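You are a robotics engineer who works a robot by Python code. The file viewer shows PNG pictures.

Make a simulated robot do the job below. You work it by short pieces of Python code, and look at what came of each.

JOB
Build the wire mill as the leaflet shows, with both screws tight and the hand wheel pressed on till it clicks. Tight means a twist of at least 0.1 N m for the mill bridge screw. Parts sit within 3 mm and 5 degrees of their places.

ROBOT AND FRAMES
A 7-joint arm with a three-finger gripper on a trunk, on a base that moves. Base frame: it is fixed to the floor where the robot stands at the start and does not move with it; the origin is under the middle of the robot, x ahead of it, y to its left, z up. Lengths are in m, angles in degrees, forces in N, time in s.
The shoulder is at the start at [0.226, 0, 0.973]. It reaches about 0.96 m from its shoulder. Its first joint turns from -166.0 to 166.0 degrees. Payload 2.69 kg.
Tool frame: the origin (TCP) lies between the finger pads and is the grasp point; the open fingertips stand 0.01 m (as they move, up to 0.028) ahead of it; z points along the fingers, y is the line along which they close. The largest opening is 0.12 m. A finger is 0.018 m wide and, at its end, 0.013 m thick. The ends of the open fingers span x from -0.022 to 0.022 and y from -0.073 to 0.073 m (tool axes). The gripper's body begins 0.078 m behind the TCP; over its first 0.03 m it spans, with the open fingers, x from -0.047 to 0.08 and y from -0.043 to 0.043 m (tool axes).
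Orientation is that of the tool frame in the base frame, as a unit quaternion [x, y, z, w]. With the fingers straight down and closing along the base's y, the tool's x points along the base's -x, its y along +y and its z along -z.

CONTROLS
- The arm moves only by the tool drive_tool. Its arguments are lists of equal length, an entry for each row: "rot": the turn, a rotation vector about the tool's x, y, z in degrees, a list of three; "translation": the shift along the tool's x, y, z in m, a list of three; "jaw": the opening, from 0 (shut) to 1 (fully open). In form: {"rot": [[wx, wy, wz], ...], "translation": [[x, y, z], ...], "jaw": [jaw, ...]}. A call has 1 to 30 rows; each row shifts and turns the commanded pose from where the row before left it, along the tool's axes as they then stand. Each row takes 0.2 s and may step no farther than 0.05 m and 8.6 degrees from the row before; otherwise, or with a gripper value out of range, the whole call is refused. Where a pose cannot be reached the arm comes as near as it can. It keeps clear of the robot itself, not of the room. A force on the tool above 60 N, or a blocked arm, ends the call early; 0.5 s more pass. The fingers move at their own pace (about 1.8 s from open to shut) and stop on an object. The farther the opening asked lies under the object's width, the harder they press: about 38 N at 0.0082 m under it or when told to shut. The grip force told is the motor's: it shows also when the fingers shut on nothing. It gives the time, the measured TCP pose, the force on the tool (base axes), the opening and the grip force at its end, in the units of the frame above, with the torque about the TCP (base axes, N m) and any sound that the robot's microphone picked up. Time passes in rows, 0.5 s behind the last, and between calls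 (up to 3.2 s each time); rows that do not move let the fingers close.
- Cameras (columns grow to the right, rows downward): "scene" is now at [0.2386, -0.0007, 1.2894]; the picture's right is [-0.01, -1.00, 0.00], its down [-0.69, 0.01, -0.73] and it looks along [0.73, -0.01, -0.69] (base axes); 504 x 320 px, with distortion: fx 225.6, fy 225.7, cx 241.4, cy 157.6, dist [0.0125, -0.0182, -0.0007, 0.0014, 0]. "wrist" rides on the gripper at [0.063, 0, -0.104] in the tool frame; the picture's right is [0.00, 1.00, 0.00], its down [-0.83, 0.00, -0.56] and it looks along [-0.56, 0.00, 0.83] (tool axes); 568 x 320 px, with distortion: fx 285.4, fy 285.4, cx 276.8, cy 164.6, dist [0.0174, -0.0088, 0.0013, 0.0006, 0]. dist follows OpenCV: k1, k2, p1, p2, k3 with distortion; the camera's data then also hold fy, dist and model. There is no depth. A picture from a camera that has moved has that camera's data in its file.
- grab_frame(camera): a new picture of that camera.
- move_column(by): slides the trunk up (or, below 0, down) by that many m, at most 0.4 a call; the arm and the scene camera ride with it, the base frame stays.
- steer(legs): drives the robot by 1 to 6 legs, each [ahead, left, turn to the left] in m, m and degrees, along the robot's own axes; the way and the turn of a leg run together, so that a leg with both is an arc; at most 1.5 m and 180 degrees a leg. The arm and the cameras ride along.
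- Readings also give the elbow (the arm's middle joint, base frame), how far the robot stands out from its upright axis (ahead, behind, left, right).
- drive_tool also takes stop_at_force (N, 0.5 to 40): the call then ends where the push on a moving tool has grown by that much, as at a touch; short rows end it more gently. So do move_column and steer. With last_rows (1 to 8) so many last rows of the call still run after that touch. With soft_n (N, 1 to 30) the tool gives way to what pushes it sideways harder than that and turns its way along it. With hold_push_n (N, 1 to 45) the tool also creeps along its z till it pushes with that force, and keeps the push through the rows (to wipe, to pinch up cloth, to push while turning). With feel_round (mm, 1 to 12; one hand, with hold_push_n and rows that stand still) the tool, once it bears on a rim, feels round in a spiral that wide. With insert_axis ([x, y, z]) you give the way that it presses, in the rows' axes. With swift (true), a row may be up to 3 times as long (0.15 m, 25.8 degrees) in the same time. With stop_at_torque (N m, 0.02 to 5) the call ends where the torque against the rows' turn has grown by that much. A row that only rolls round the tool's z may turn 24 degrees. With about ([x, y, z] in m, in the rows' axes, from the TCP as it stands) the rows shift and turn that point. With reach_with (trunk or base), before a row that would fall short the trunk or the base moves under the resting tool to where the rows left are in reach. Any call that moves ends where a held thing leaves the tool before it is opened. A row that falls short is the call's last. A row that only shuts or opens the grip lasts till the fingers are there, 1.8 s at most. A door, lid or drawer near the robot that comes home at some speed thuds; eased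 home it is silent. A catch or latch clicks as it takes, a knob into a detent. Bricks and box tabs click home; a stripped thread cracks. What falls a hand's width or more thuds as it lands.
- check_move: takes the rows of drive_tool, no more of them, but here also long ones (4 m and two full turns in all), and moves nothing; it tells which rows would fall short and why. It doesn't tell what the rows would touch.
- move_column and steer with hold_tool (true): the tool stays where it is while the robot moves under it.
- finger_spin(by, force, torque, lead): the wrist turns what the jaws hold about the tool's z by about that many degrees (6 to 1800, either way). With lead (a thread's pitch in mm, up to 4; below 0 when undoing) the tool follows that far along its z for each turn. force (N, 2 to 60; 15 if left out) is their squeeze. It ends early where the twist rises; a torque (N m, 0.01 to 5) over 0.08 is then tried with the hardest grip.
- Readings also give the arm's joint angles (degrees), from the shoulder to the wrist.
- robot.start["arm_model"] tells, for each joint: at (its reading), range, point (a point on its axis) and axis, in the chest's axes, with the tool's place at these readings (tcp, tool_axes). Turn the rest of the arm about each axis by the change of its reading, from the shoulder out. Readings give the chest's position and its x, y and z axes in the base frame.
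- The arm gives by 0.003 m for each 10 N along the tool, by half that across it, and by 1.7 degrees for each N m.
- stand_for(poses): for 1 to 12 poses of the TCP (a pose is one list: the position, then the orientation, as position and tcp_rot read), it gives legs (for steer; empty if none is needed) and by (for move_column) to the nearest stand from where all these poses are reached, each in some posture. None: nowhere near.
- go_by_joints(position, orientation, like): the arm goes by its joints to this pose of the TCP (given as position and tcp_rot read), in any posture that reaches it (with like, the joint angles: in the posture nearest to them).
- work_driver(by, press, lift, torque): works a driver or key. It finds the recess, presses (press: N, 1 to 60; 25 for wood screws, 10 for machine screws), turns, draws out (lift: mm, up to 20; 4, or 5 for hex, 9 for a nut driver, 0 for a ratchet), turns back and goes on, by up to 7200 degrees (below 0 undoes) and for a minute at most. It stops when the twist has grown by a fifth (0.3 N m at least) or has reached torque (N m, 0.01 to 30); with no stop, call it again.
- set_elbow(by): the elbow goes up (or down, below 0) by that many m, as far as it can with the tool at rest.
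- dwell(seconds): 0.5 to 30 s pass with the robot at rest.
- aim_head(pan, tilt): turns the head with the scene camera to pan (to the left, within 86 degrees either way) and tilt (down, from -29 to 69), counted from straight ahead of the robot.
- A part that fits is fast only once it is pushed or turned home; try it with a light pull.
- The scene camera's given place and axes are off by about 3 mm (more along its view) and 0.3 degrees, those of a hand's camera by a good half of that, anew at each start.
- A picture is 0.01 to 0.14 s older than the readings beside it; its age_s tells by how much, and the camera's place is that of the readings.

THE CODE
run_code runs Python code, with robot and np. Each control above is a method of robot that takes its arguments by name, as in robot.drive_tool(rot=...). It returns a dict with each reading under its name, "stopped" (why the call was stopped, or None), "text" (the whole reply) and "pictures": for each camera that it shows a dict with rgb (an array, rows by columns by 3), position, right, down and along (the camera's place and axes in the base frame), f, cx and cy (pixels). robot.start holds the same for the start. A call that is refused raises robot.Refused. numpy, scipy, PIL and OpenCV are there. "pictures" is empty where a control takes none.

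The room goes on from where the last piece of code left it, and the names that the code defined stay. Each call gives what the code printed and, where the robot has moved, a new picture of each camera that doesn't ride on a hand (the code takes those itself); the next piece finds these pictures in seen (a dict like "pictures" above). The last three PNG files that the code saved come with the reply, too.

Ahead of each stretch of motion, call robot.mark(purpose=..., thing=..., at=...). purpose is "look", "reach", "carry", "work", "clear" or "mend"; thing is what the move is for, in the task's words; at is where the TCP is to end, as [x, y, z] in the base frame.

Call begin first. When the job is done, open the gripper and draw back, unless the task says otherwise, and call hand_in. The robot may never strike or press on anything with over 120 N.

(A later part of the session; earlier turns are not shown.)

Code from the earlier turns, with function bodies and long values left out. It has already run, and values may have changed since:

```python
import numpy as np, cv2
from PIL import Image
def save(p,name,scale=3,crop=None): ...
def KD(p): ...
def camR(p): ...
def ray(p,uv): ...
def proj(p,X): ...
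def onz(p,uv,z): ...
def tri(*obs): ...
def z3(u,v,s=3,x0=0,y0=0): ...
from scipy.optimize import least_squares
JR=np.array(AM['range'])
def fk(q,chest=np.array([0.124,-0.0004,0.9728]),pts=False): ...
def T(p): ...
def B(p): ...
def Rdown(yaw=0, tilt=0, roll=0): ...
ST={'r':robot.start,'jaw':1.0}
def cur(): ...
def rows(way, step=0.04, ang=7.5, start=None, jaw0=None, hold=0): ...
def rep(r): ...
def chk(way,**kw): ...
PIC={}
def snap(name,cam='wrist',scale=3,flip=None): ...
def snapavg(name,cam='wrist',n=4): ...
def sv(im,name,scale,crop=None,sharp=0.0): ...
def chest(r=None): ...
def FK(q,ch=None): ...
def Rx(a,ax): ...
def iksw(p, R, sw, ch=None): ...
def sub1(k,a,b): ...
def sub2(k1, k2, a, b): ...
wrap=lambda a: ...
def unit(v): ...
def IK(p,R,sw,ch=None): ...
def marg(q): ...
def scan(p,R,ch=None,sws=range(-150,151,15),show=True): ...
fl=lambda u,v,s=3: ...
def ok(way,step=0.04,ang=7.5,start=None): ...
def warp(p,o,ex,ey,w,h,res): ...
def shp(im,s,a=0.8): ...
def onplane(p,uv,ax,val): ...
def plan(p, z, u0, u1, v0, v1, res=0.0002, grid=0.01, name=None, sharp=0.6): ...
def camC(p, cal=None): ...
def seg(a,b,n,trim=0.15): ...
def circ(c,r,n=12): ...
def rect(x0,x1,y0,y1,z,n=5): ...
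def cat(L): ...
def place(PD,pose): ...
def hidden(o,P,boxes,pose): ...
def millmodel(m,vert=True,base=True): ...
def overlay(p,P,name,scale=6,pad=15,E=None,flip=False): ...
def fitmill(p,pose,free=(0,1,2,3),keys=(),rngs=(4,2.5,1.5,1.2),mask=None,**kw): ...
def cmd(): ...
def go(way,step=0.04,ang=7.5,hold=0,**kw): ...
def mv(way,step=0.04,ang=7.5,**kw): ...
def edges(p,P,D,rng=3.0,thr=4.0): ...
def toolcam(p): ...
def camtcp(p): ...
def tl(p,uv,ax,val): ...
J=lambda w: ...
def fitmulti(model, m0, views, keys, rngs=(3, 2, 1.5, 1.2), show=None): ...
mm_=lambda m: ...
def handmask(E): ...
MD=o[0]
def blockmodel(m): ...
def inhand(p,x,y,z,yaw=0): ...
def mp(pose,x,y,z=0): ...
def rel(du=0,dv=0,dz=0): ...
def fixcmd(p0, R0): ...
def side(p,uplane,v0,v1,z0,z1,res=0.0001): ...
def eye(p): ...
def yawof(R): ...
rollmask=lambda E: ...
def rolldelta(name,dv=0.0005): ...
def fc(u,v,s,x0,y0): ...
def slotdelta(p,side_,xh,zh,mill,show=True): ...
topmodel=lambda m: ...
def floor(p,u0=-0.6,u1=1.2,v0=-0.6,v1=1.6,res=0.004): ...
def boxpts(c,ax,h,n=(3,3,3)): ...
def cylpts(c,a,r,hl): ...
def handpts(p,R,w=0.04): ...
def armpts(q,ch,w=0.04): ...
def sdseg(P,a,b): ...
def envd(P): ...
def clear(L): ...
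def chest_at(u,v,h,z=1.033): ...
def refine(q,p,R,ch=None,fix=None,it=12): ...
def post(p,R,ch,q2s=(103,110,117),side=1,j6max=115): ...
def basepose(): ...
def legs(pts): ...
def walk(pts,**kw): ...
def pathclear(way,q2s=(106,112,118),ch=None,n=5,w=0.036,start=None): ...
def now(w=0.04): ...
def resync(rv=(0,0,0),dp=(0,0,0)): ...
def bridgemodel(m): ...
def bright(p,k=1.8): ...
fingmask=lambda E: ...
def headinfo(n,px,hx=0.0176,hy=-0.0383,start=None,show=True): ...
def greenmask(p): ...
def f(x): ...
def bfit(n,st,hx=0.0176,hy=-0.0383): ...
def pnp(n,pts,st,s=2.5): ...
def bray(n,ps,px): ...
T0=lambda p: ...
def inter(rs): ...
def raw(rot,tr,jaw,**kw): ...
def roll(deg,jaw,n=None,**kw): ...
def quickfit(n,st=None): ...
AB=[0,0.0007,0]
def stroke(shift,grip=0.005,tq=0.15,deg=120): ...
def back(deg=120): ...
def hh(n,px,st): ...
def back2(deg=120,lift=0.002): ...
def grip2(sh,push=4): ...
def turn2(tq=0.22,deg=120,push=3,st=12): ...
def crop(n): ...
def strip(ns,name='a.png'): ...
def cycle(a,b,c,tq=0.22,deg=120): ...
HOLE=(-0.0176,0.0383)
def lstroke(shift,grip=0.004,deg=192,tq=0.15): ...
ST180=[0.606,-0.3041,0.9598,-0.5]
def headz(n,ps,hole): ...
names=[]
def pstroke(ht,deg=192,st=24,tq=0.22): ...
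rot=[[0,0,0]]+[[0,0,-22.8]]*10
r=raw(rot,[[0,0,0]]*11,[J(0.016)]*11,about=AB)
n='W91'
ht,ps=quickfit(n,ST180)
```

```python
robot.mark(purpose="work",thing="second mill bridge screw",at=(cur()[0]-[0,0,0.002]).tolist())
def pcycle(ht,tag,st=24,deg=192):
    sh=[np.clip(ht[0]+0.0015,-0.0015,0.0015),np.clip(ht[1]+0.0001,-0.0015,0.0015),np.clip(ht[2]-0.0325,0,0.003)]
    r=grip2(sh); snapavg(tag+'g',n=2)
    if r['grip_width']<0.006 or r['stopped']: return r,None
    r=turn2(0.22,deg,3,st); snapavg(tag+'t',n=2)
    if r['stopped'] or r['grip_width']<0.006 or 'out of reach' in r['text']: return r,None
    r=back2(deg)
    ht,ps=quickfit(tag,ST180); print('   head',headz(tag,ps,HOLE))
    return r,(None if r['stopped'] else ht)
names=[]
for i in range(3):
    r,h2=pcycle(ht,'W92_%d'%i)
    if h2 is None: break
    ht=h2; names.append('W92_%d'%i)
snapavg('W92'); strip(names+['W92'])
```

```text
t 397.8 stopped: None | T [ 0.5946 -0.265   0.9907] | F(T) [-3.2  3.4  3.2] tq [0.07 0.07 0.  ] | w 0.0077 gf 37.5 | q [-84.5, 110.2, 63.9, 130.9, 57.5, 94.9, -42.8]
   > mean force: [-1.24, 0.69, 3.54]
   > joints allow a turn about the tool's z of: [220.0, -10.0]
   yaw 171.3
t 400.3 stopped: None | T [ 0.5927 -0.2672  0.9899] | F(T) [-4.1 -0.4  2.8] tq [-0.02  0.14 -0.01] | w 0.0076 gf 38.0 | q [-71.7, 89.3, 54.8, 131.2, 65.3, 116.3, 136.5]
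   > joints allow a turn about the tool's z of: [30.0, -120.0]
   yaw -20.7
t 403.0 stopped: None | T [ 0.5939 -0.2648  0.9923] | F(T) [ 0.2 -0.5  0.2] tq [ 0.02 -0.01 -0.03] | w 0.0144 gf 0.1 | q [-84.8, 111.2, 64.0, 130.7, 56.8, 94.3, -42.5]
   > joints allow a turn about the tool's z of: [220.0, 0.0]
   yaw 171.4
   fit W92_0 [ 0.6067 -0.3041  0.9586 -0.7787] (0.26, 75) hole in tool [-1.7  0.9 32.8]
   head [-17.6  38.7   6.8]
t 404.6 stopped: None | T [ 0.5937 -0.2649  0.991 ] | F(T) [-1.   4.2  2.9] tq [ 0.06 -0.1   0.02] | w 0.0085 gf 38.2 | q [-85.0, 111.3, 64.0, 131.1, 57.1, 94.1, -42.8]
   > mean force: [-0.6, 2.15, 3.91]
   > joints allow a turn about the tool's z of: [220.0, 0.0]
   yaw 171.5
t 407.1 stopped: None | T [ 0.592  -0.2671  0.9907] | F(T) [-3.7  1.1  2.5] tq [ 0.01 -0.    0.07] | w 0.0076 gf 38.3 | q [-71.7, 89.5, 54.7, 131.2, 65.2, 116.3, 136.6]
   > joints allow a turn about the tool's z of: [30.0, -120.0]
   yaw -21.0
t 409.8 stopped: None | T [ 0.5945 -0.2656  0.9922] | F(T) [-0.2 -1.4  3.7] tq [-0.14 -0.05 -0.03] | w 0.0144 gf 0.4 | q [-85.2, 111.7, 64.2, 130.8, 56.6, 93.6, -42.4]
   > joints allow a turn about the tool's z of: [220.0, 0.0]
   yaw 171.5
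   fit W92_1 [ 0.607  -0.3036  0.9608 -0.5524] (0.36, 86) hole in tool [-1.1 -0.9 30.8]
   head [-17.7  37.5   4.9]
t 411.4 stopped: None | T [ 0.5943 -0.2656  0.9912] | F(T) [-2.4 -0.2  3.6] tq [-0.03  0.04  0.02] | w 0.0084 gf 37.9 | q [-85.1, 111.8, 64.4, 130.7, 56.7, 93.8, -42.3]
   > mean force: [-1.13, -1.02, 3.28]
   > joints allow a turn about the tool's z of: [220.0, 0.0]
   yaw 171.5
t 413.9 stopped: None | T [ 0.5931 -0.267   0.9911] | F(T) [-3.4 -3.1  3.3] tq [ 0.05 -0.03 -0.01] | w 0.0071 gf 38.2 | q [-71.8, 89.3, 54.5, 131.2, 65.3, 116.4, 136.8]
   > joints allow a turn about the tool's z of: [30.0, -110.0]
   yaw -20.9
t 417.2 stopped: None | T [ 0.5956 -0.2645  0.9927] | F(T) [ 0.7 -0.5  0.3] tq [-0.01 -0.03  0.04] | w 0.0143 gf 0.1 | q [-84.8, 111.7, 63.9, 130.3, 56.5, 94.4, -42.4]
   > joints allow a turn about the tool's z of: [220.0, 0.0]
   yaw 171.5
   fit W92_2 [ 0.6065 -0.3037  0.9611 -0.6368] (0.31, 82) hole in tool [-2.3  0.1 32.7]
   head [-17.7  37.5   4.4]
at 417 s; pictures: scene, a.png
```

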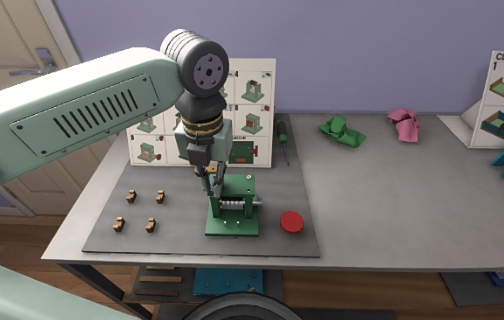

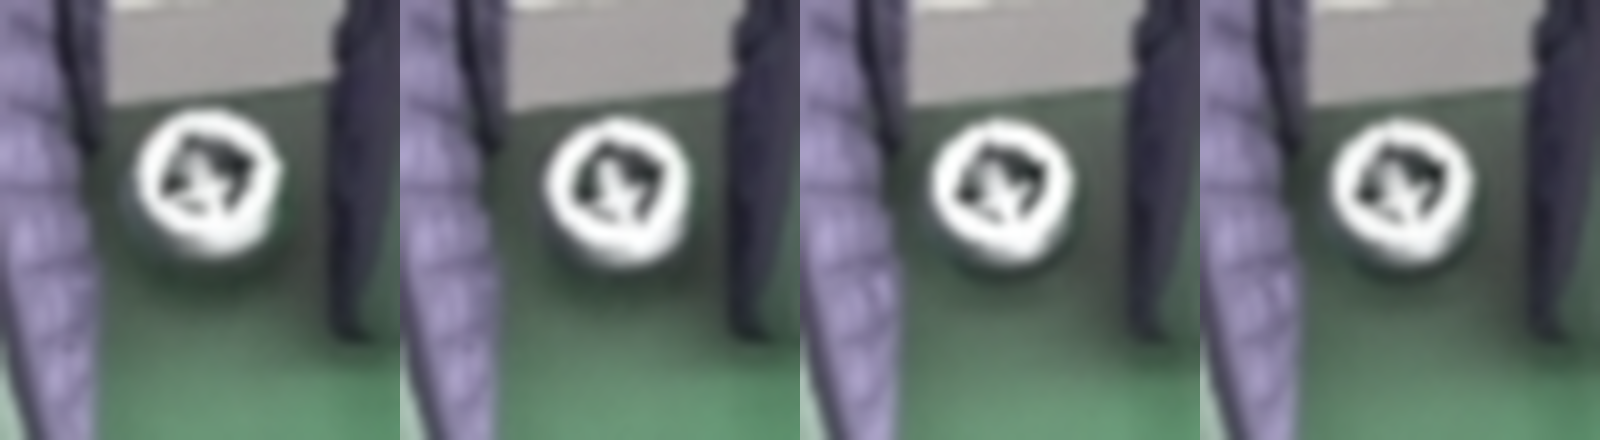

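```python
names=[]
for i in range(4):
    r,h2=pcycle(ht,'W93_%d'%i,st=16)
    if h2 is None: break
    ht=h2; names.append('W93_%d'%i)
snapavg('W93'); strip(names+['W93'])
```

```text
t 419.1 stopped: None | T [ 0.5951 -0.2647  0.9914] | F(T) [0.8 2.6 5.7] tq [ 0.    0.06 -0.04] | w 0.0076 gf 38.0 | q [-84.9, 111.5, 64.2, 130.6, 56.7, 94.2, -42.4]
   > mean force: [-0.25, 0.71, 2.97]
   > joints allow a turn about the tool's z of: [220.0, 0.0]
   yaw 171.5
t 420.7 stopped: stopped in row 6: the torque grew by the amount asked; the commanded pose is now the measured one | T [ 0.5954 -0.2656  0.9905] | F(T) [0.3 1.2 1.3] tq [ 0.03  0.05 -0.12] | w 0.007 gf 37.9 | q [-77.0, 97.9, 58.9, 130.5, 62.4, 107.6, 18.4]
   > joints allow a turn about the tool's z of: [150.0, -70.0]
   > stopped in row 6: the torque grew by the amount asked; the commanded pose is now the measured one
   yaw 102.4
at 421 s; pictures: scene, a.png
```

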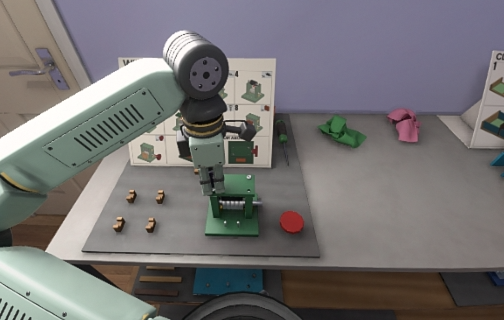

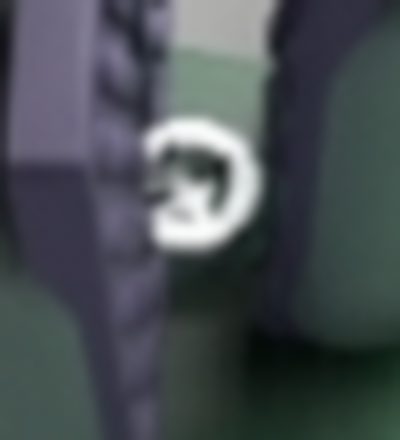

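```python
r=raw([[0,0,2.75]]*2,[[0,0,0]]*2,[J(0.002)]*2,hold_push_n=3,about=AB)
snapavg('W94',n=4); strip(['W93','W94'])
```

```text
t 421.4 stopped: None | T [ 0.5954 -0.2658  0.9906] | F(T) [ 0.7 -2.3  2.1] tq [-0.03  0.    0.25] | w 0.0076 gf 37.4 | q [-76.5, 97.0, 58.6, 130.5, 62.7, 108.5, 22.6]
   > joints allow a turn about the tool's z of: [150.0, -80.0]
   yaw 97.9
at 421 s; pictures: scene, a.png
```

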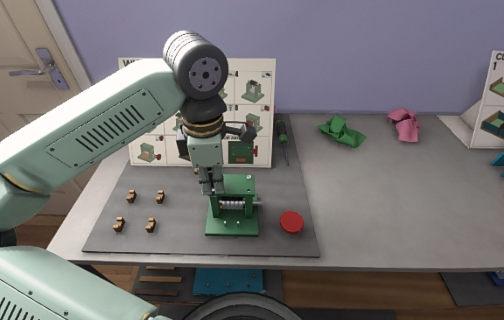

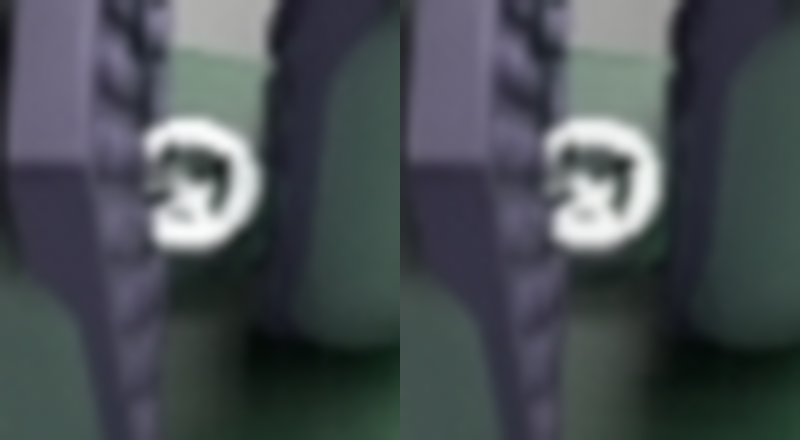

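```python
s=snapavg('S95','scene',n=8); sv(s,'a.png',14,crop=(255,95,330,175),sharp=0.5)
print([k for k in PIC.keys()][:80])
```

```text
['S0', 'W0', 'W1', 'S1', 'W2', 'S2', 'S3', 'W3', 'S4', 'W4', 'W5', 'S5', 'W6', 'W7', 'W8', 'W9', 'W10', 'W11', 'S6', 'W12', 'W13', 'W14', 'W15', 'W16', 'W17', 'W18', 'W19', 'W20', 'W21', 'S7', 'W22', 'W23', 'W24', 'W25', 'W26', 'W27', 'W28', 'W29', 'W30', 'W31', 'W32', 'S8', 'S9', 'W33', 'W34', 'S10', 'W35', 'W36', 'W37', 'W38', 'W39', 'W40', 'W41', 'W42', 'W43', 'W44', 'W45', 'S11', 'W46', 'W47', 'W48', 'S12', 'W49', 'W50', 'W51', 'S13', 'W52', 'W53', 'S53', 'W54', 'S54', 'W55', 'S55', 'W56', 'W57', 'W58', 'W59', 'S59', 'W60', 'S60']
at 421 s; pictures: a.png
```

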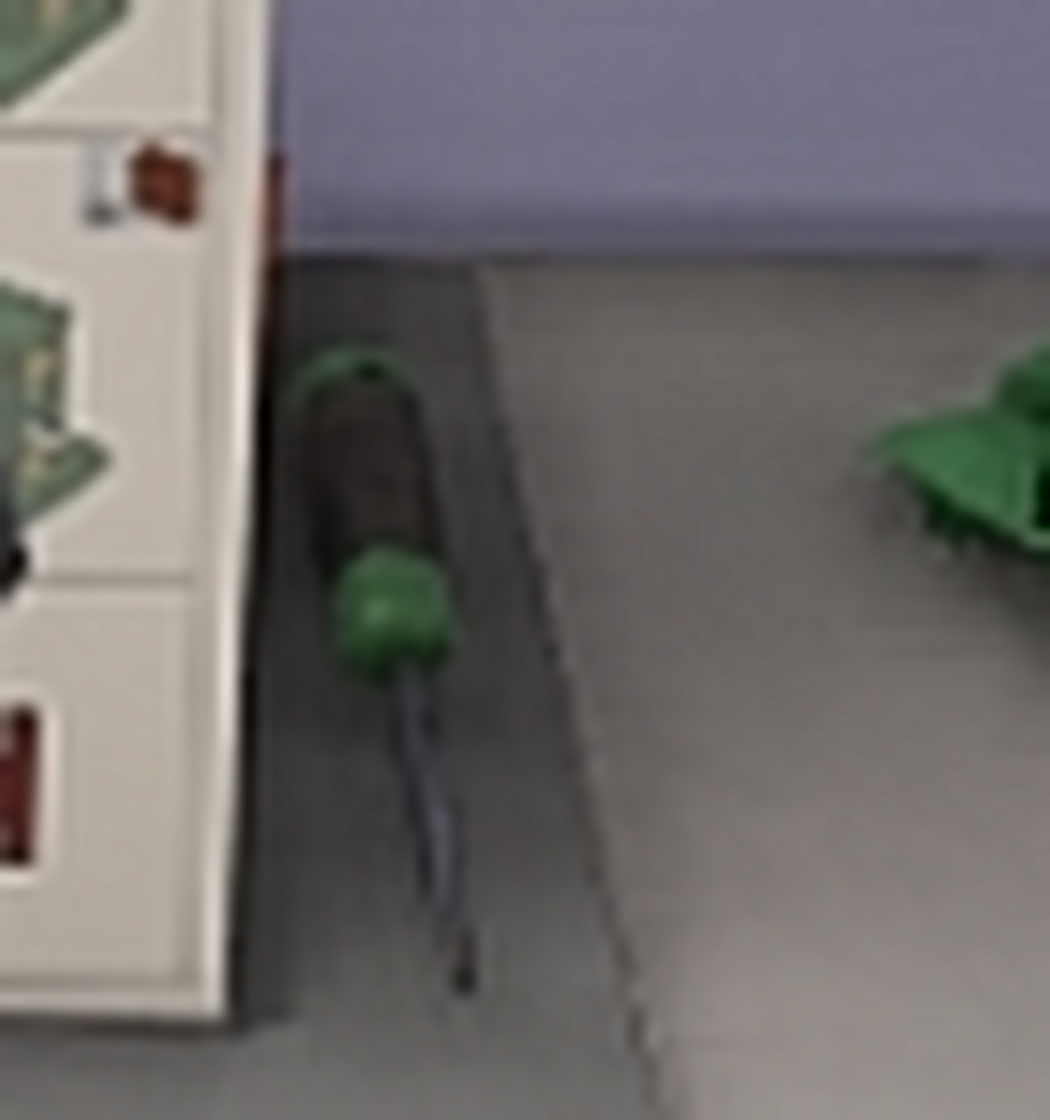

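```python
G0=B([1.008,-0.428,0.872]); tiles=[]
for n,p in PIC.items():
    try: uv=proj(p,G0[None])[0]
    except Exception: continue
    h,w=p['rgb'].shape[:2]
    if not(12<uv[0]<w-12 and 12<uv[1]<h-12) or (G0-p['position'])@np.array(p['along'])<0: continue
    x,y=np.round(uv).astype(int); t=p['rgb'][max(y-20,0):y+20,max(x-20,0):x+20].astype(float)
    o=((t[...,0]>1.5*t[...,1])&(t[...,0]>70)&(t[...,1]>1.15*t[...,2])).sum()
    if o>25: tiles.append((o,n,x,y))
tiles.sort(reverse=True); print(tiles[:20])
ims=[]
for o,n,x,y in tiles[:6]:
    im=np.pad(PIC[n]['rgb'],((30,30),(30,30),(0,0)))[y:y+60,x:x+60]
    if n[0]=='W': im=im[::-1,::-1]
    im=cv2.resize(np.ascontiguousarray(im),None,fx=8,fy=8,interpolation=cv2.INTER_LANCZOS4); cv2.putText(im,n,(5,20),0,0.7,(255,255,0),2); ims.append(im)
while len(ims)<6: ims.append(np.zeros_like(ims[0]))
Image.fromarray((255*(np.vstack([np.hstack(ims[:3]),np.hstack(ims[3:])])/255.)**0.75).astype(np.uint8)).save('a.png')
sv(PIC['W85']['rgb'][::-1,::-1],'b.png',8,crop=(80,10,330,130),sharp=0.6)
```

```text
[(np.int64(872), 'W4', np.int64(133), np.int64(83)), (np.int64(845), 'W5', np.int64(187), np.int64(83)), (np.int64(125), 'W1', np.int64(133), np.int64(259)), (np.int64(53), 'S3', np.int64(35), np.int64(118)), (np.int64(26), 'S0', np.int64(243), np.int64(87))]
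at 421 s; pictures: a.png, b.png
```

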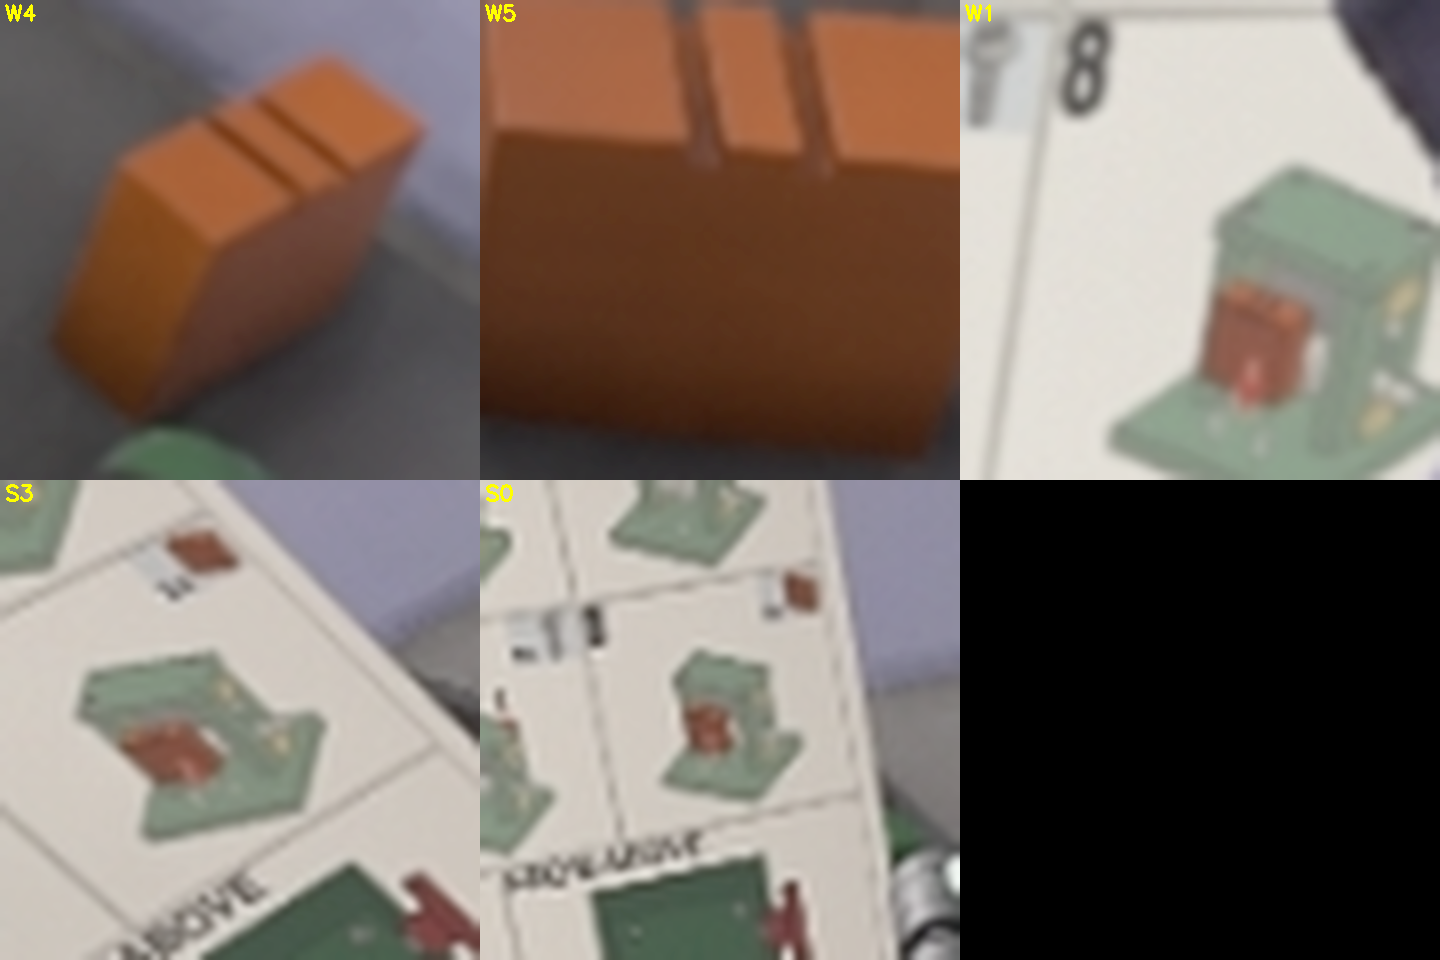

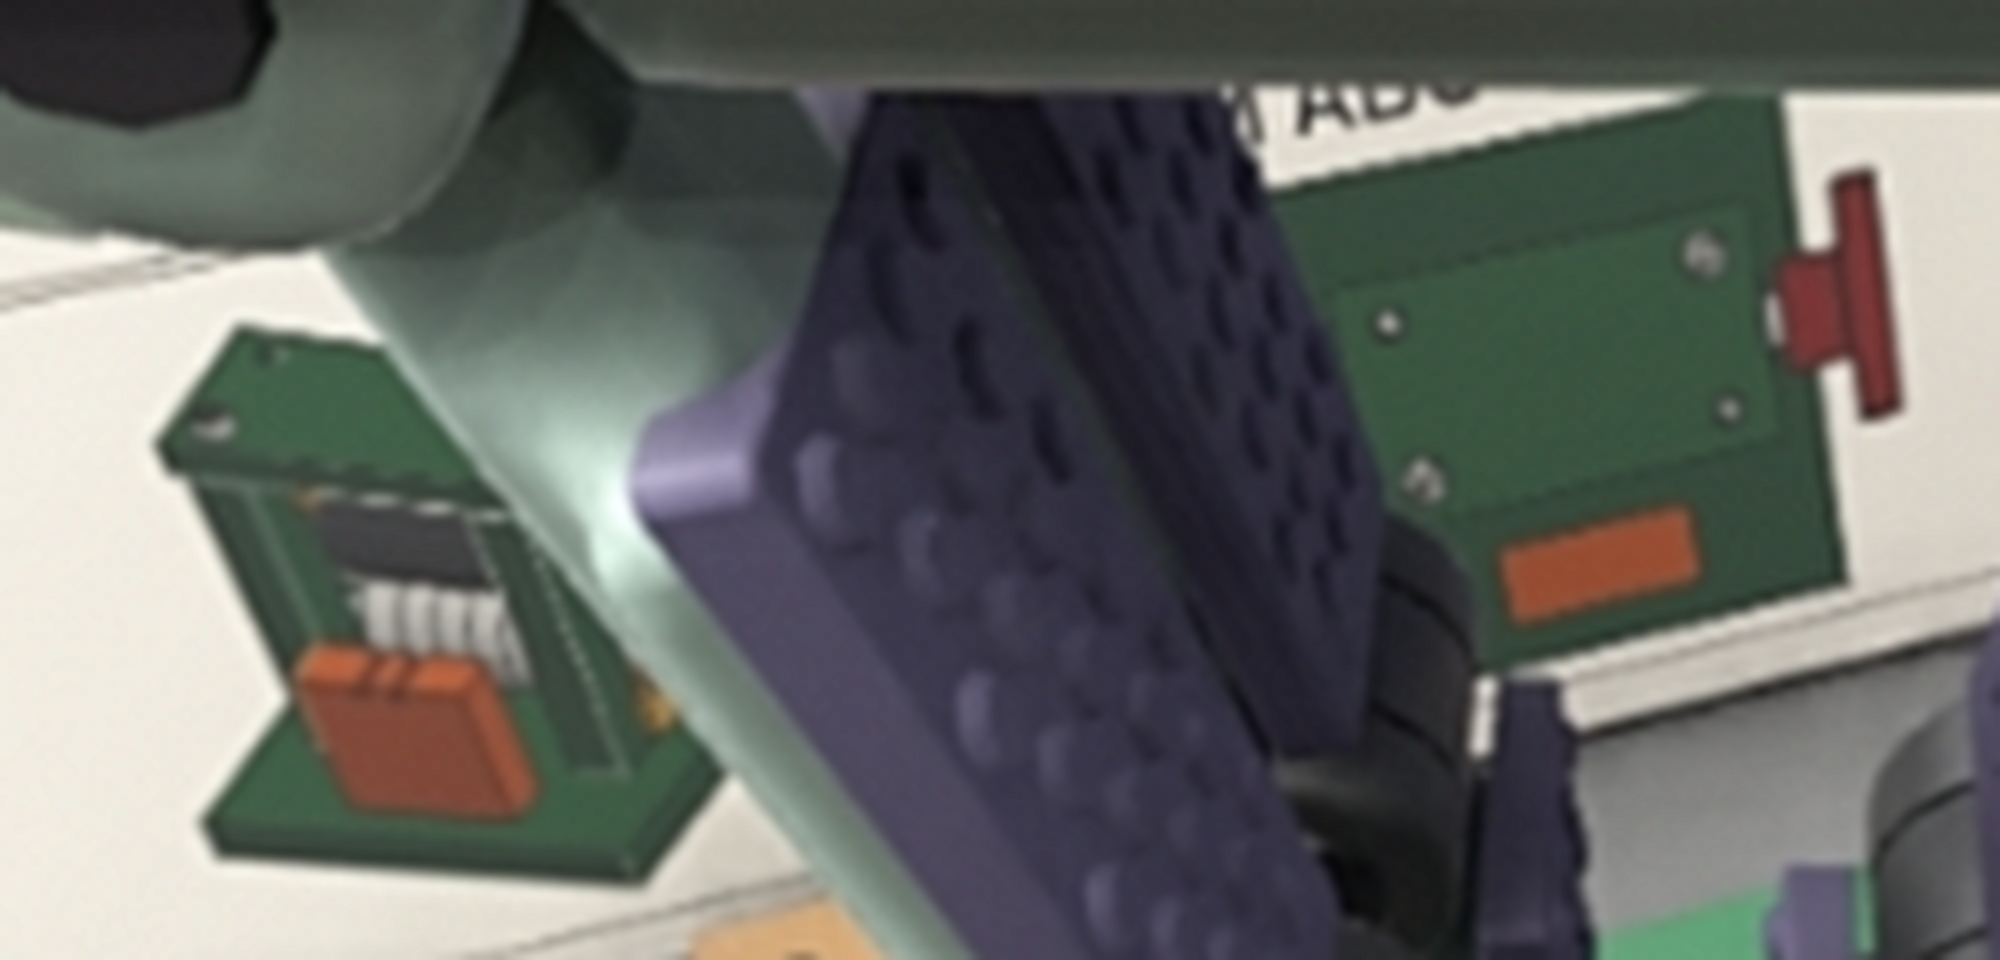

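```python
sv((255*(PIC['W4']['rgb'][::-1,::-1]/255.)**0.7).astype(np.uint8),'a.png',2.5)
sv((255*(PIC['W5']['rgb'][::-1,::-1]/255.)**0.7).astype(np.uint8),'b.png',2.5)
for n in ['W4','W5']:
    tp,tR=camtcp(PIC[n]); print(n,T(tp),T(tR[:,2]),T(tR[:,0]))
```

```text
W4 [ 0.7784 -0.4307  1.0884] [ 0.2182  0.283  -0.934 ] [-0.5591 -0.7481 -0.3573]
W5 [ 0.9372 -0.4748  0.9816] [ 0.0021  0.339  -0.9408] [-0.0292 -0.9404 -0.3389]
at 421 s; pictures: a.png, b.png
```

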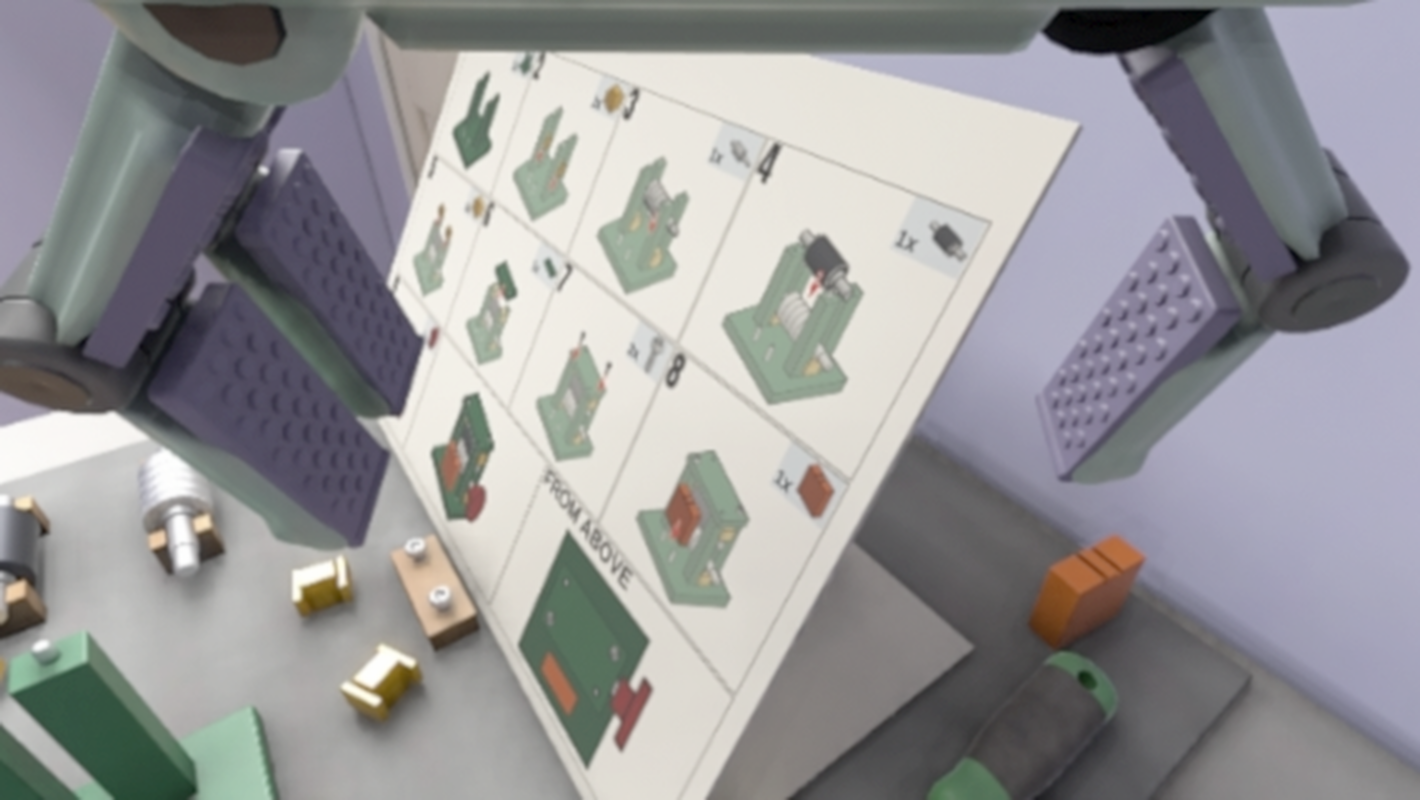

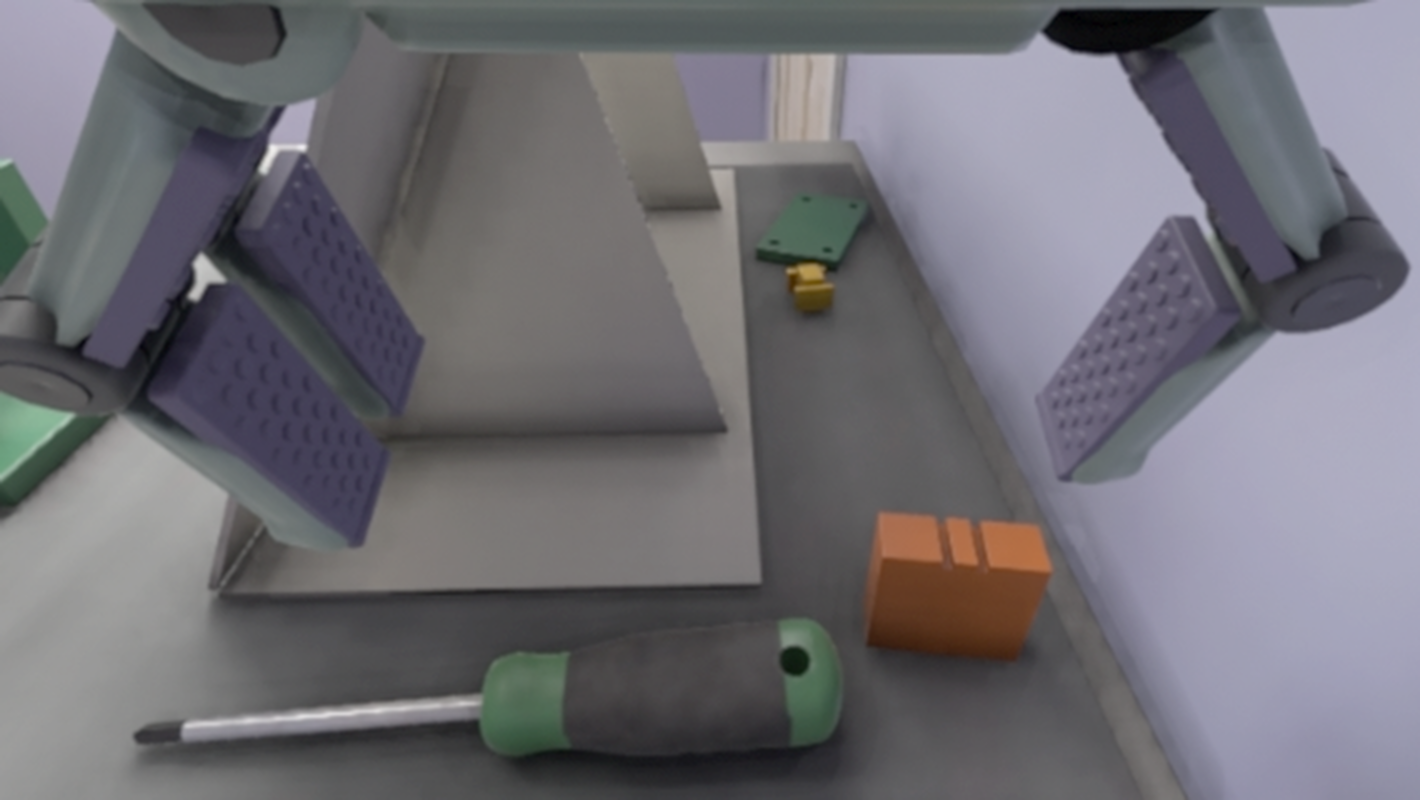

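```python
def guidemodel(m):
    a,b,h=m['a'],m['b'],m['h']   # origin: middle of the top; x along the length
    L=rect(-a,a,-b,b,0,8)+rect(-a,a,-b,b,-h,8)+[seg((sx*a,sy*b,0),(sx*a,sy*b,-h),7) for sx in(-1,1) for sy in(-1,1)]
    return cat(L),[([-a,-b,-h],[a,b,0])]
obs={'W5':[((879,513),(-1,1,0)),((1040,525),(1,1,0)),((1051,572),(1,-1,0)),((882,559),(-1,-1,0)),((867,645),(-1,-1,-1)),((1018,659),(1,-1,-1))],
     'W4':[((1051,569),(-1,1,0)),((1115,536),(1,1,0)),((1145,559),(1,-1,0)),((1080,596),(-1,-1,0)),((1055,651),(-1,-1,-1)),((1029,626),(-1,1,-1))]}
def f(x):
    out=[]
    for n,L in obs.items():
        for (u,v),(sx,sy,sz) in L:
            P=np.array([[sx*x[4],sy*x[5],sz*x[6]]]); q=place((P,P),np.array(x[:4]))[0]
            out+=list(proj(PIC[n],q)[0]-np.array(fl(u,v,2.5)))
    return np.array(out)
s=least_squares(f,[1.008,-0.428,0.893,-5,0.024,0.0085,0.045],x_scale=[1e-3]*3+[1]+[1e-3]*3); print(np.round(s.x,4),np.round(s.fun,1))
GD=dict(a=s.x[4],b=s.x[5],h=s.x[6]); GP=s.x[:4].copy()
# screwdriver butt
p=PIC['W5']
for nm,px,z in [('butt end',(843,683),0.8635),('left side',(800,617),0.8635+0.010),('right side',(800,747),0.8635-0.003),('hole',(795,659),0.879)]:
    print(nm,T(onz(p,fl(*px,2.5),z)))
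print('wall foot',T(onz(p,fl(1130,735,2.5),0.844)),'mat edge',T(onz(p,fl(1100,712,2.5),0.846)))
```

```text
[ 1.0073 -0.4281  0.8946 -7.3216  0.0238  0.0085  0.0428] [ 0.5 -1.3  1.1 -1.2 -0.4 -0.4  0.1 -0.2  0.6 -0.6  0.5 -0.4  0.2  0.6 -0.2  1.6 -0.4  1.8 -0.2  1.3 -0.1  1.   0.3  1.2]
butt end [ 0.9711 -0.453   0.8635]
left side [ 0.9596 -0.4372  0.8735]
right side [ 0.9568 -0.4698  0.8605]
hole [ 0.956  -0.4547  0.879 ]
wall foot [ 1.0587 -0.4604  0.844 ] mat edge [ 1.0518 -0.4541  0.846 ]
at 421 s; pictures: none, as the robot has not moved
```

```python
print(np.round(JR,0).tolist())
Rp=Rdown(270-7.3,-30); print('pick z',T(Rp[:,2]),'x',T(Rp[:,0]))
Rq=Rdown(180,-30); print('place z',T(Rq[:,2]),'x',T(Rq[:,0]))
Rw=Rdown(90,45); print('wheel z',T(Rw[:,2]),'x',T(Rw[:,0]))
Rf=Rdown(270,-45); print('press z',T(Rf[:,2]),'x',T(Rf[:,0]))
def best(p,R,ch,w=0.06,q2s=(95,103,110,117)):
    out=[]
    for q in post(p,R,ch,q2s=q2s):
        c=clear(armpts(q,ch,w))
        out.append((int(round(q[1])),int(round(marg(q))),c[0],int(round(q[3])),int(round(q[5])),int(round(q[6]))))
    return out
pg=B([1.0073,-0.4281,0.88])-Rp[:,2]*0.012
for st in [(0.15,-0.45,0),(0.15,-0.55,0),(0.15,-0.65,0),(0.15,-0.75,0),(0.15,-0.85,0),(0.12,-0.65,0),(0.15,-0.75,15)]:
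    ch=chest_at(*st); print(st,best(pg,Rp,ch))
```

```text
[[-164.0, 164.0], [-66.0, 124.0], [-147.0, 147.0], [2.0, 147.0], [-164.0, 164.0], [-115.0, 115.0], [-172.0, 172.0]]
pick z [ 0.0635  0.4959 -0.866 ] x [0.11  0.859 0.5  ]
place z [ 0.5    0.    -0.866] x [0.866 0.    0.5  ]
wheel z [ 0.      0.7071 -0.7071] x [-0.     -0.7071 -0.7071]
press z [-0.      0.7071 -0.7071] x [-0.      0.7071  0.7071]
(0.15, -0.45, 0) [(95, 3, 0.0, 72, 112, -122), (103, 11, 0.001, 72, 104, -124), (110, 14, 0.011, 72, 97, -125), (117, 7, 0.024, 72, 89, -124)]
(0.15, -0.55, 0) [(95, 7, 0.013, 74, 108, -115), (103, 15, 0.021, 74, 100, -117), (110, 14, 0.024, 74, 93, -118), (117, 7, 0.024, 74, 86, -118)]
(0.15, -0.65, 0) [(95, 12, 0.024, 72, 103, -105), (103, 19, 0.024, 72, 96, -108), (110, 14, 0.024, 72, 89, -109), (117, 7, 0.024, 72, 81, -109)]
(0.15, -0.75, 0) [(95, 18, 0.024, 64, 97, -94), (103, 21, 0.024, 64, 89, -97), (110, 14, 0.024, 64, 82, -98), (117, 7, 0.024, 64, 74, -97)]
(0.15, -0.85, 0) [(95, 26, 0.024, 49, 89, -80), (103, 21, 0.024, 49, 82, -83), (110, 14, 0.024, 49, 74, -83)]
(0.12, -0.65, 0) [(95, 14, 0.024, 62, 101, -101), (103, 21, 0.024, 62, 93, -104), (110, 14, 0.024, 62, 86, -104), (117, 7, 0.024, 62, 78, -103)]
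(0.15, -0.75, 15) [(95, 15, 0.024, 67, 100, -100), (103, 21, 0.024, 67, 93, -102), (110, 14, 0.024, 67, 86, -103), (117, 7, 0.024, 67, 78, -103)]
at 421 s; pictures: none, as the robot has not moved
```

```python
poses=dict(gp=(pg,Rp),gup=(pg+[0,0,0.06]-Rp[:,2]*0.03,Rp),place=(B([0.5625,-0.303,0.893])-Rq[:,2]*0.012,Rq),placeup=(B([0.5625,-0.303,0.925])-Rq[:,2]*0.012,Rq),
           wp=(B([0.565,-0.43,0.872])-Rw[:,2]*0.015,Rw),press=(B([0.6095,-0.378,0.89])-Rf[:,2]*0.015,Rf))
for u in (0.04,0.08):
  for v in (-0.60,-0.68,-0.76,-0.84):
    ch=chest_at(u,v,0); print((u,v))
    for k,(p_,R_) in poses.items():
        if k in('gup','placeup'): continue
        print('   ',k,[(a[0],a[1],a[3],a[4],a[5]) for a in best(p_,R_,ch)])
```

```text
(0.04, -0.6)
    gp []
    place [(95, 14, 133, 65, -8), (103, 14, 133, 57, -6), (110, 14, 133, 50, -4), (117, 7, 133, 43, -1)]
    wp [(110, 0, 143, 115, 20), (117, 4, 143, 108, 20)]
    press [(110, 2, 134, 113, -145), (117, 7, 134, 106, -146)]
(0.04, -0.68)
    gp []
    place [(95, 27, 120, 65, 6), (103, 21, 120, 57, 8), (110, 14, 120, 51, 11), (117, 7, 120, 45, 15)]
    wp [(110, 6, 141, 109, 36), (117, 6, 141, 103, 34)]
    press [(103, 3, 131, 112, -130), (110, 9, 131, 106, -132), (117, 7, 131, 99, -134)]
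(0.04, -0.76)
    gp []
    place [(95, 29, 105, 67, 18), (103, 21, 105, 59, 21), (110, 14, 105, 53, 25), (117, 7, 105, 47, 30)]
    wp [(95, 0, 136, 115, 57), (103, 7, 136, 108, 53), (110, 11, 136, 102, 49), (117, 7, 136, 95, 47)]
    press [(95, 4, 124, 111, -113), (103, 11, 124, 104, -118), (110, 14, 124, 98, -121), (117, 7, 124, 91, -124)]
(0.04, -0.84)
    gp []
    place [(95, 29, 88, 70, 30), (103, 21, 88, 62, 34), (110, 14, 88, 56, 38), (117, 7, 88, 51, 45)]
    wp [(95, 9, 128, 106, 69), (103, 16, 128, 99, 64), (110, 14, 128, 93, 61), (117, 7, 128, 87, 58)]
    press [(95, 13, 115, 102, -103), (103, 19, 115, 96, -107), (110, 14, 115, 89, -111), (117, 7, 115, 83, -114)]
(0.08, -0.6)
    gp [(95, 15, 47, 100, -98), (103, 21, 47, 92, -101), (110, 14, 47, 84, -101)]
    place [(95, 11, 136, 65, -3), (103, 11, 136, 57, -1), (110, 11, 136, 50, 2), (117, 7, 136, 43, 6)]
    wp []
    press [(110, 2, 141, 113, -148), (117, 6, 141, 106, -149)]
(0.08, -0.68)
    gp [(95, 20, 41, 95, -90), (103, 21, 41, 87, -93), (110, 13, 41, 79, -92)]
    place [(95, 24, 123, 65, 10), (103, 21, 123, 58, 13), (110, 14, 123, 51, 16), (117, 7, 123, 45, 20)]
    wp [(110, -1, 148, 110, 34), (117, -1, 148, 103, 33)]
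    press [(103, 2, 137, 113, -130), (110, 9, 137, 106, -133), (117, 7, 137, 100, -135)]
(0.08, -0.76)
    gp [(95, 24, 26, 88, -78), (103, 19, 26, 80, -79)]
    place [(95, 29, 108, 67, 21), (103, 21, 108, 60, 25), (110, 14, 108, 54, 29), (117, 7, 108, 48, 34)]
    wp [(95, 0, 142, 115, 57), (103, 5, 142, 108, 53), (110, 5, 142, 102, 50), (117, 5, 142, 95, 47)]
    press [(95, 4, 130, 111, -113), (103, 11, 130, 104, -118), (110, 14, 130, 98, -121), (117, 7, 130, 91, -124)]
(0.08, -0.84)
    gp []
    place [(95, 29, 90, 70, 33), (103, 21, 90, 63, 37), (110, 14, 90, 57, 41), (117, 7, 90, 52, 48)]
    wp [(95, 10, 134, 105, 70), (103, 13, 134, 98, 65), (110, 13, 134, 92, 62), (117, 7, 134, 86, 58)]
    press [(95, 13, 121, 102, -102), (103, 20, 121, 95, -107), (110, 14, 121, 89, -111), (117, 7, 121, 83, -114)]
at 421 s; pictures: none, as the robot has not moved
```

```python
print({k:round(float(v),4) for k,v in MD.items()})
p=PIC['W85']
m,ps,er,pts=fitmulti(millmodel,MD,[dict(p=p,pose=[0.6125,-0.3035,0.950,-0.35])],[],rngs=(4,3,2,1.5))
print(ps,er)
overlay(p,place(millmodel(MD)[0],ps[0])[0],'a.png',scale=5,flip=True);
```

```text
{'sl': 0.0067, 'pa': 0.0201, 'pv': 0.0382, 'pb': 0.0078, 'H': 0.0898, 'x0': -0.0654, 'x1': 0.0485, 'y': 0.0611, 'hx': 0.0175, 'hr': 0.0036}
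[array([ 0.6133, -0.304 ,  0.9499, -0.5352])] 0.39
at 421 s; pictures: a.png
```

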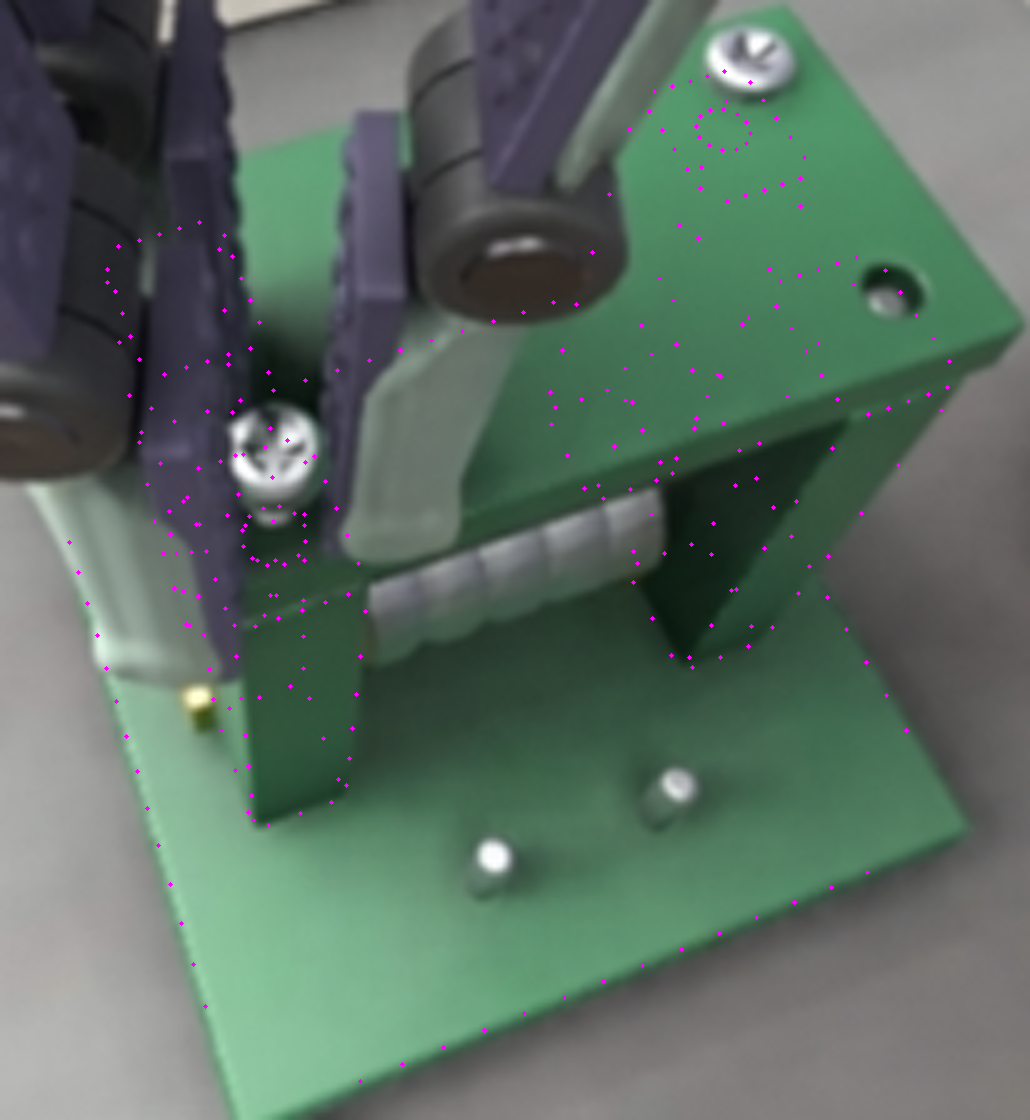

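```python
p=PIC['W85']; psm=ps[0]
for nm,top,foot in [('L',(826,668),(823.5,679)),('R',(919,634),(911,645))]:
    q=T(onz(p,fl(*foot,2.5),psm[2]-MD['H'])); print(nm,'foot rel',np.round((q-psm[:3])*1000,1))
TG=60
Rp=Rdown(270-7.3,-TG); Rq=Rdown(180,-TG)
S_=0.031-0.0085   # crossing point lies this far ahead of the TCP
pg=B([1.0073,-0.4281,0.880])-Rp[:,2]*S_
poses.update(gp=(pg,Rp),place=(B([0.5615,-0.303,0.893])-Rq[:,2]*S_,Rq))
for st in [(0.02,-0.79,0),(0.04,-0.78,0),(0.06,-0.76,0),(0.10,-0.74,0),(0.13,-0.72,0)]:
    ch=chest_at(*st); print(st)
    for k in ('gp','place','wp','press'):
        print('   ',k,[(a[0],a[1],a[2],a[3],a[4],a[5]) if k=='gp' else (a[0],a[1],a[3],a[4],a[5]) for a in best(*poses[k],ch)])
```

```text
L foot rel [-46.   14.3 -89.8]
R foot rel [-46.3 -16.5 -89.8]
(0.02, -0.79, 0)
    gp []
    place [(95, 29, 105, 35, 53), (103, 21, 105, 30, 66), (110, 14, 105, 28, 80), (117, 7, 105, 28, 96)]
    wp [(95, 3, 130, 112, 62), (103, 10, 130, 105, 57), (110, 14, 130, 99, 54), (117, 7, 130, 92, 51)]
    press [(95, 7, 118, 108, -109), (103, 14, 118, 101, -114), (110, 14, 118, 95, -117), (117, 7, 118, 88, -120)]
(0.04, -0.78, 0)
    gp []
    place [(95, 29, 108, 35, 54), (103, 21, 108, 31, 66), (110, 14, 108, 29, 80), (117, 7, 108, 29, 96)]
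    wp [(95, 2, 134, 113, 60), (103, 9, 134, 106, 56), (110, 13, 134, 100, 52), (117, 7, 134, 93, 50)]
    press [(95, 6, 122, 109, -111), (103, 13, 122, 102, -115), (110, 14, 122, 96, -118), (117, 7, 122, 89, -121)]
(0.06, -0.76, 0)
    gp [(95, 27, 0.027, 40, 88, -99), (103, 10, 0.027, 40, 80, -104)]
    place [(95, 24, 112, 35, 54), (103, 21, 112, 30, 66), (110, 14, 112, 28, 80), (117, 7, 112, 28, 96)]
    wp [(95, 0, 139, 115, 57), (103, 7, 139, 108, 53), (110, 8, 139, 102, 49), (117, 7, 139, 95, 47)]
    press [(95, 4, 127, 111, -113), (103, 11, 127, 104, -118), (110, 14, 127, 98, -121), (117, 7, 127, 91, -124)]
(0.1, -0.74, 0)
    gp [(95, 17, 0.028, 61, 98, -105), (103, 21, 0.027, 60, 91, -110), (110, 12, 0.027, 60, 83, -114)]
    place [(95, 17, 117, 37, 57), (103, 18, 117, 32, 68), (110, 14, 117, 30, 82), (117, 7, 117, 30, 96)]
    wp [(103, 0, 147, 110, 50), (110, 0, 147, 103, 46), (117, 0, 147, 97, 44)]
    press [(95, 2, 135, 113, -116), (103, 9, 135, 106, -120), (110, 12, 135, 100, -124), (117, 7, 135, 93, -126)]
(0.13, -0.72, 0)
    gp [(95, 11, 0.028, 72, 104, -109), (103, 17, 0.027, 72, 98, -114), (110, 14, 0.027, 72, 91, -118), (117, 6, 0.027, 72, 82, -121)]
    place [(95, 11, 121, 38, 59), (103, 12, 121, 34, 70), (110, 14, 121, 32, 83), (117, 7, 121, 31, 97)]
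    wp []
    press [(95, 0, 142, 115, -119), (103, 5, 142, 108, -123), (110, 5, 142, 101, -126), (117, 5, 142, 95, -129)]
at 421 s; pictures: none, as the robot has not moved
```

```python
ST['cmd']=cur(); ST['jaw']=J(0.002); pc,Rc=cur()
g=pc+[0,0,0.045]
robot.mark(purpose="clear",thing="second mill bridge screw",at=g.tolist())
r=mv([(None,None,J(0.016)),(pc+[0,0,0.012],None,J(0.02),0.012),(g,Rdown(120),J(0.06),0.02)],ang=8)
p=snapavg('W96',n=4); sv(p['rgb'][::-1,::-1],'a.png',2.5)
print(T(r['elbow']))
```

```text
t 423.1 stopped: None | T [ 0.5959 -0.266   1.0353] | F(T) [ 0.9 -0.6  0. ] tq [-0.01  0.03  0.01] | w 0.06 gf 0.0 | q [-81.5, 109.2, 57.3, 126.4, 54.9, 102.3, 6.9]
   > joints allow a turn about the tool's z of: [170.0, -10.0]
   err mm(T) [ 0.6 -0.2 -0.3] deg(T) [ 0.27 -0.39 -0.47] rows 5
[ 0.365  -0.0057  1.1722]
at 423 s; pictures: scene, a.png
```

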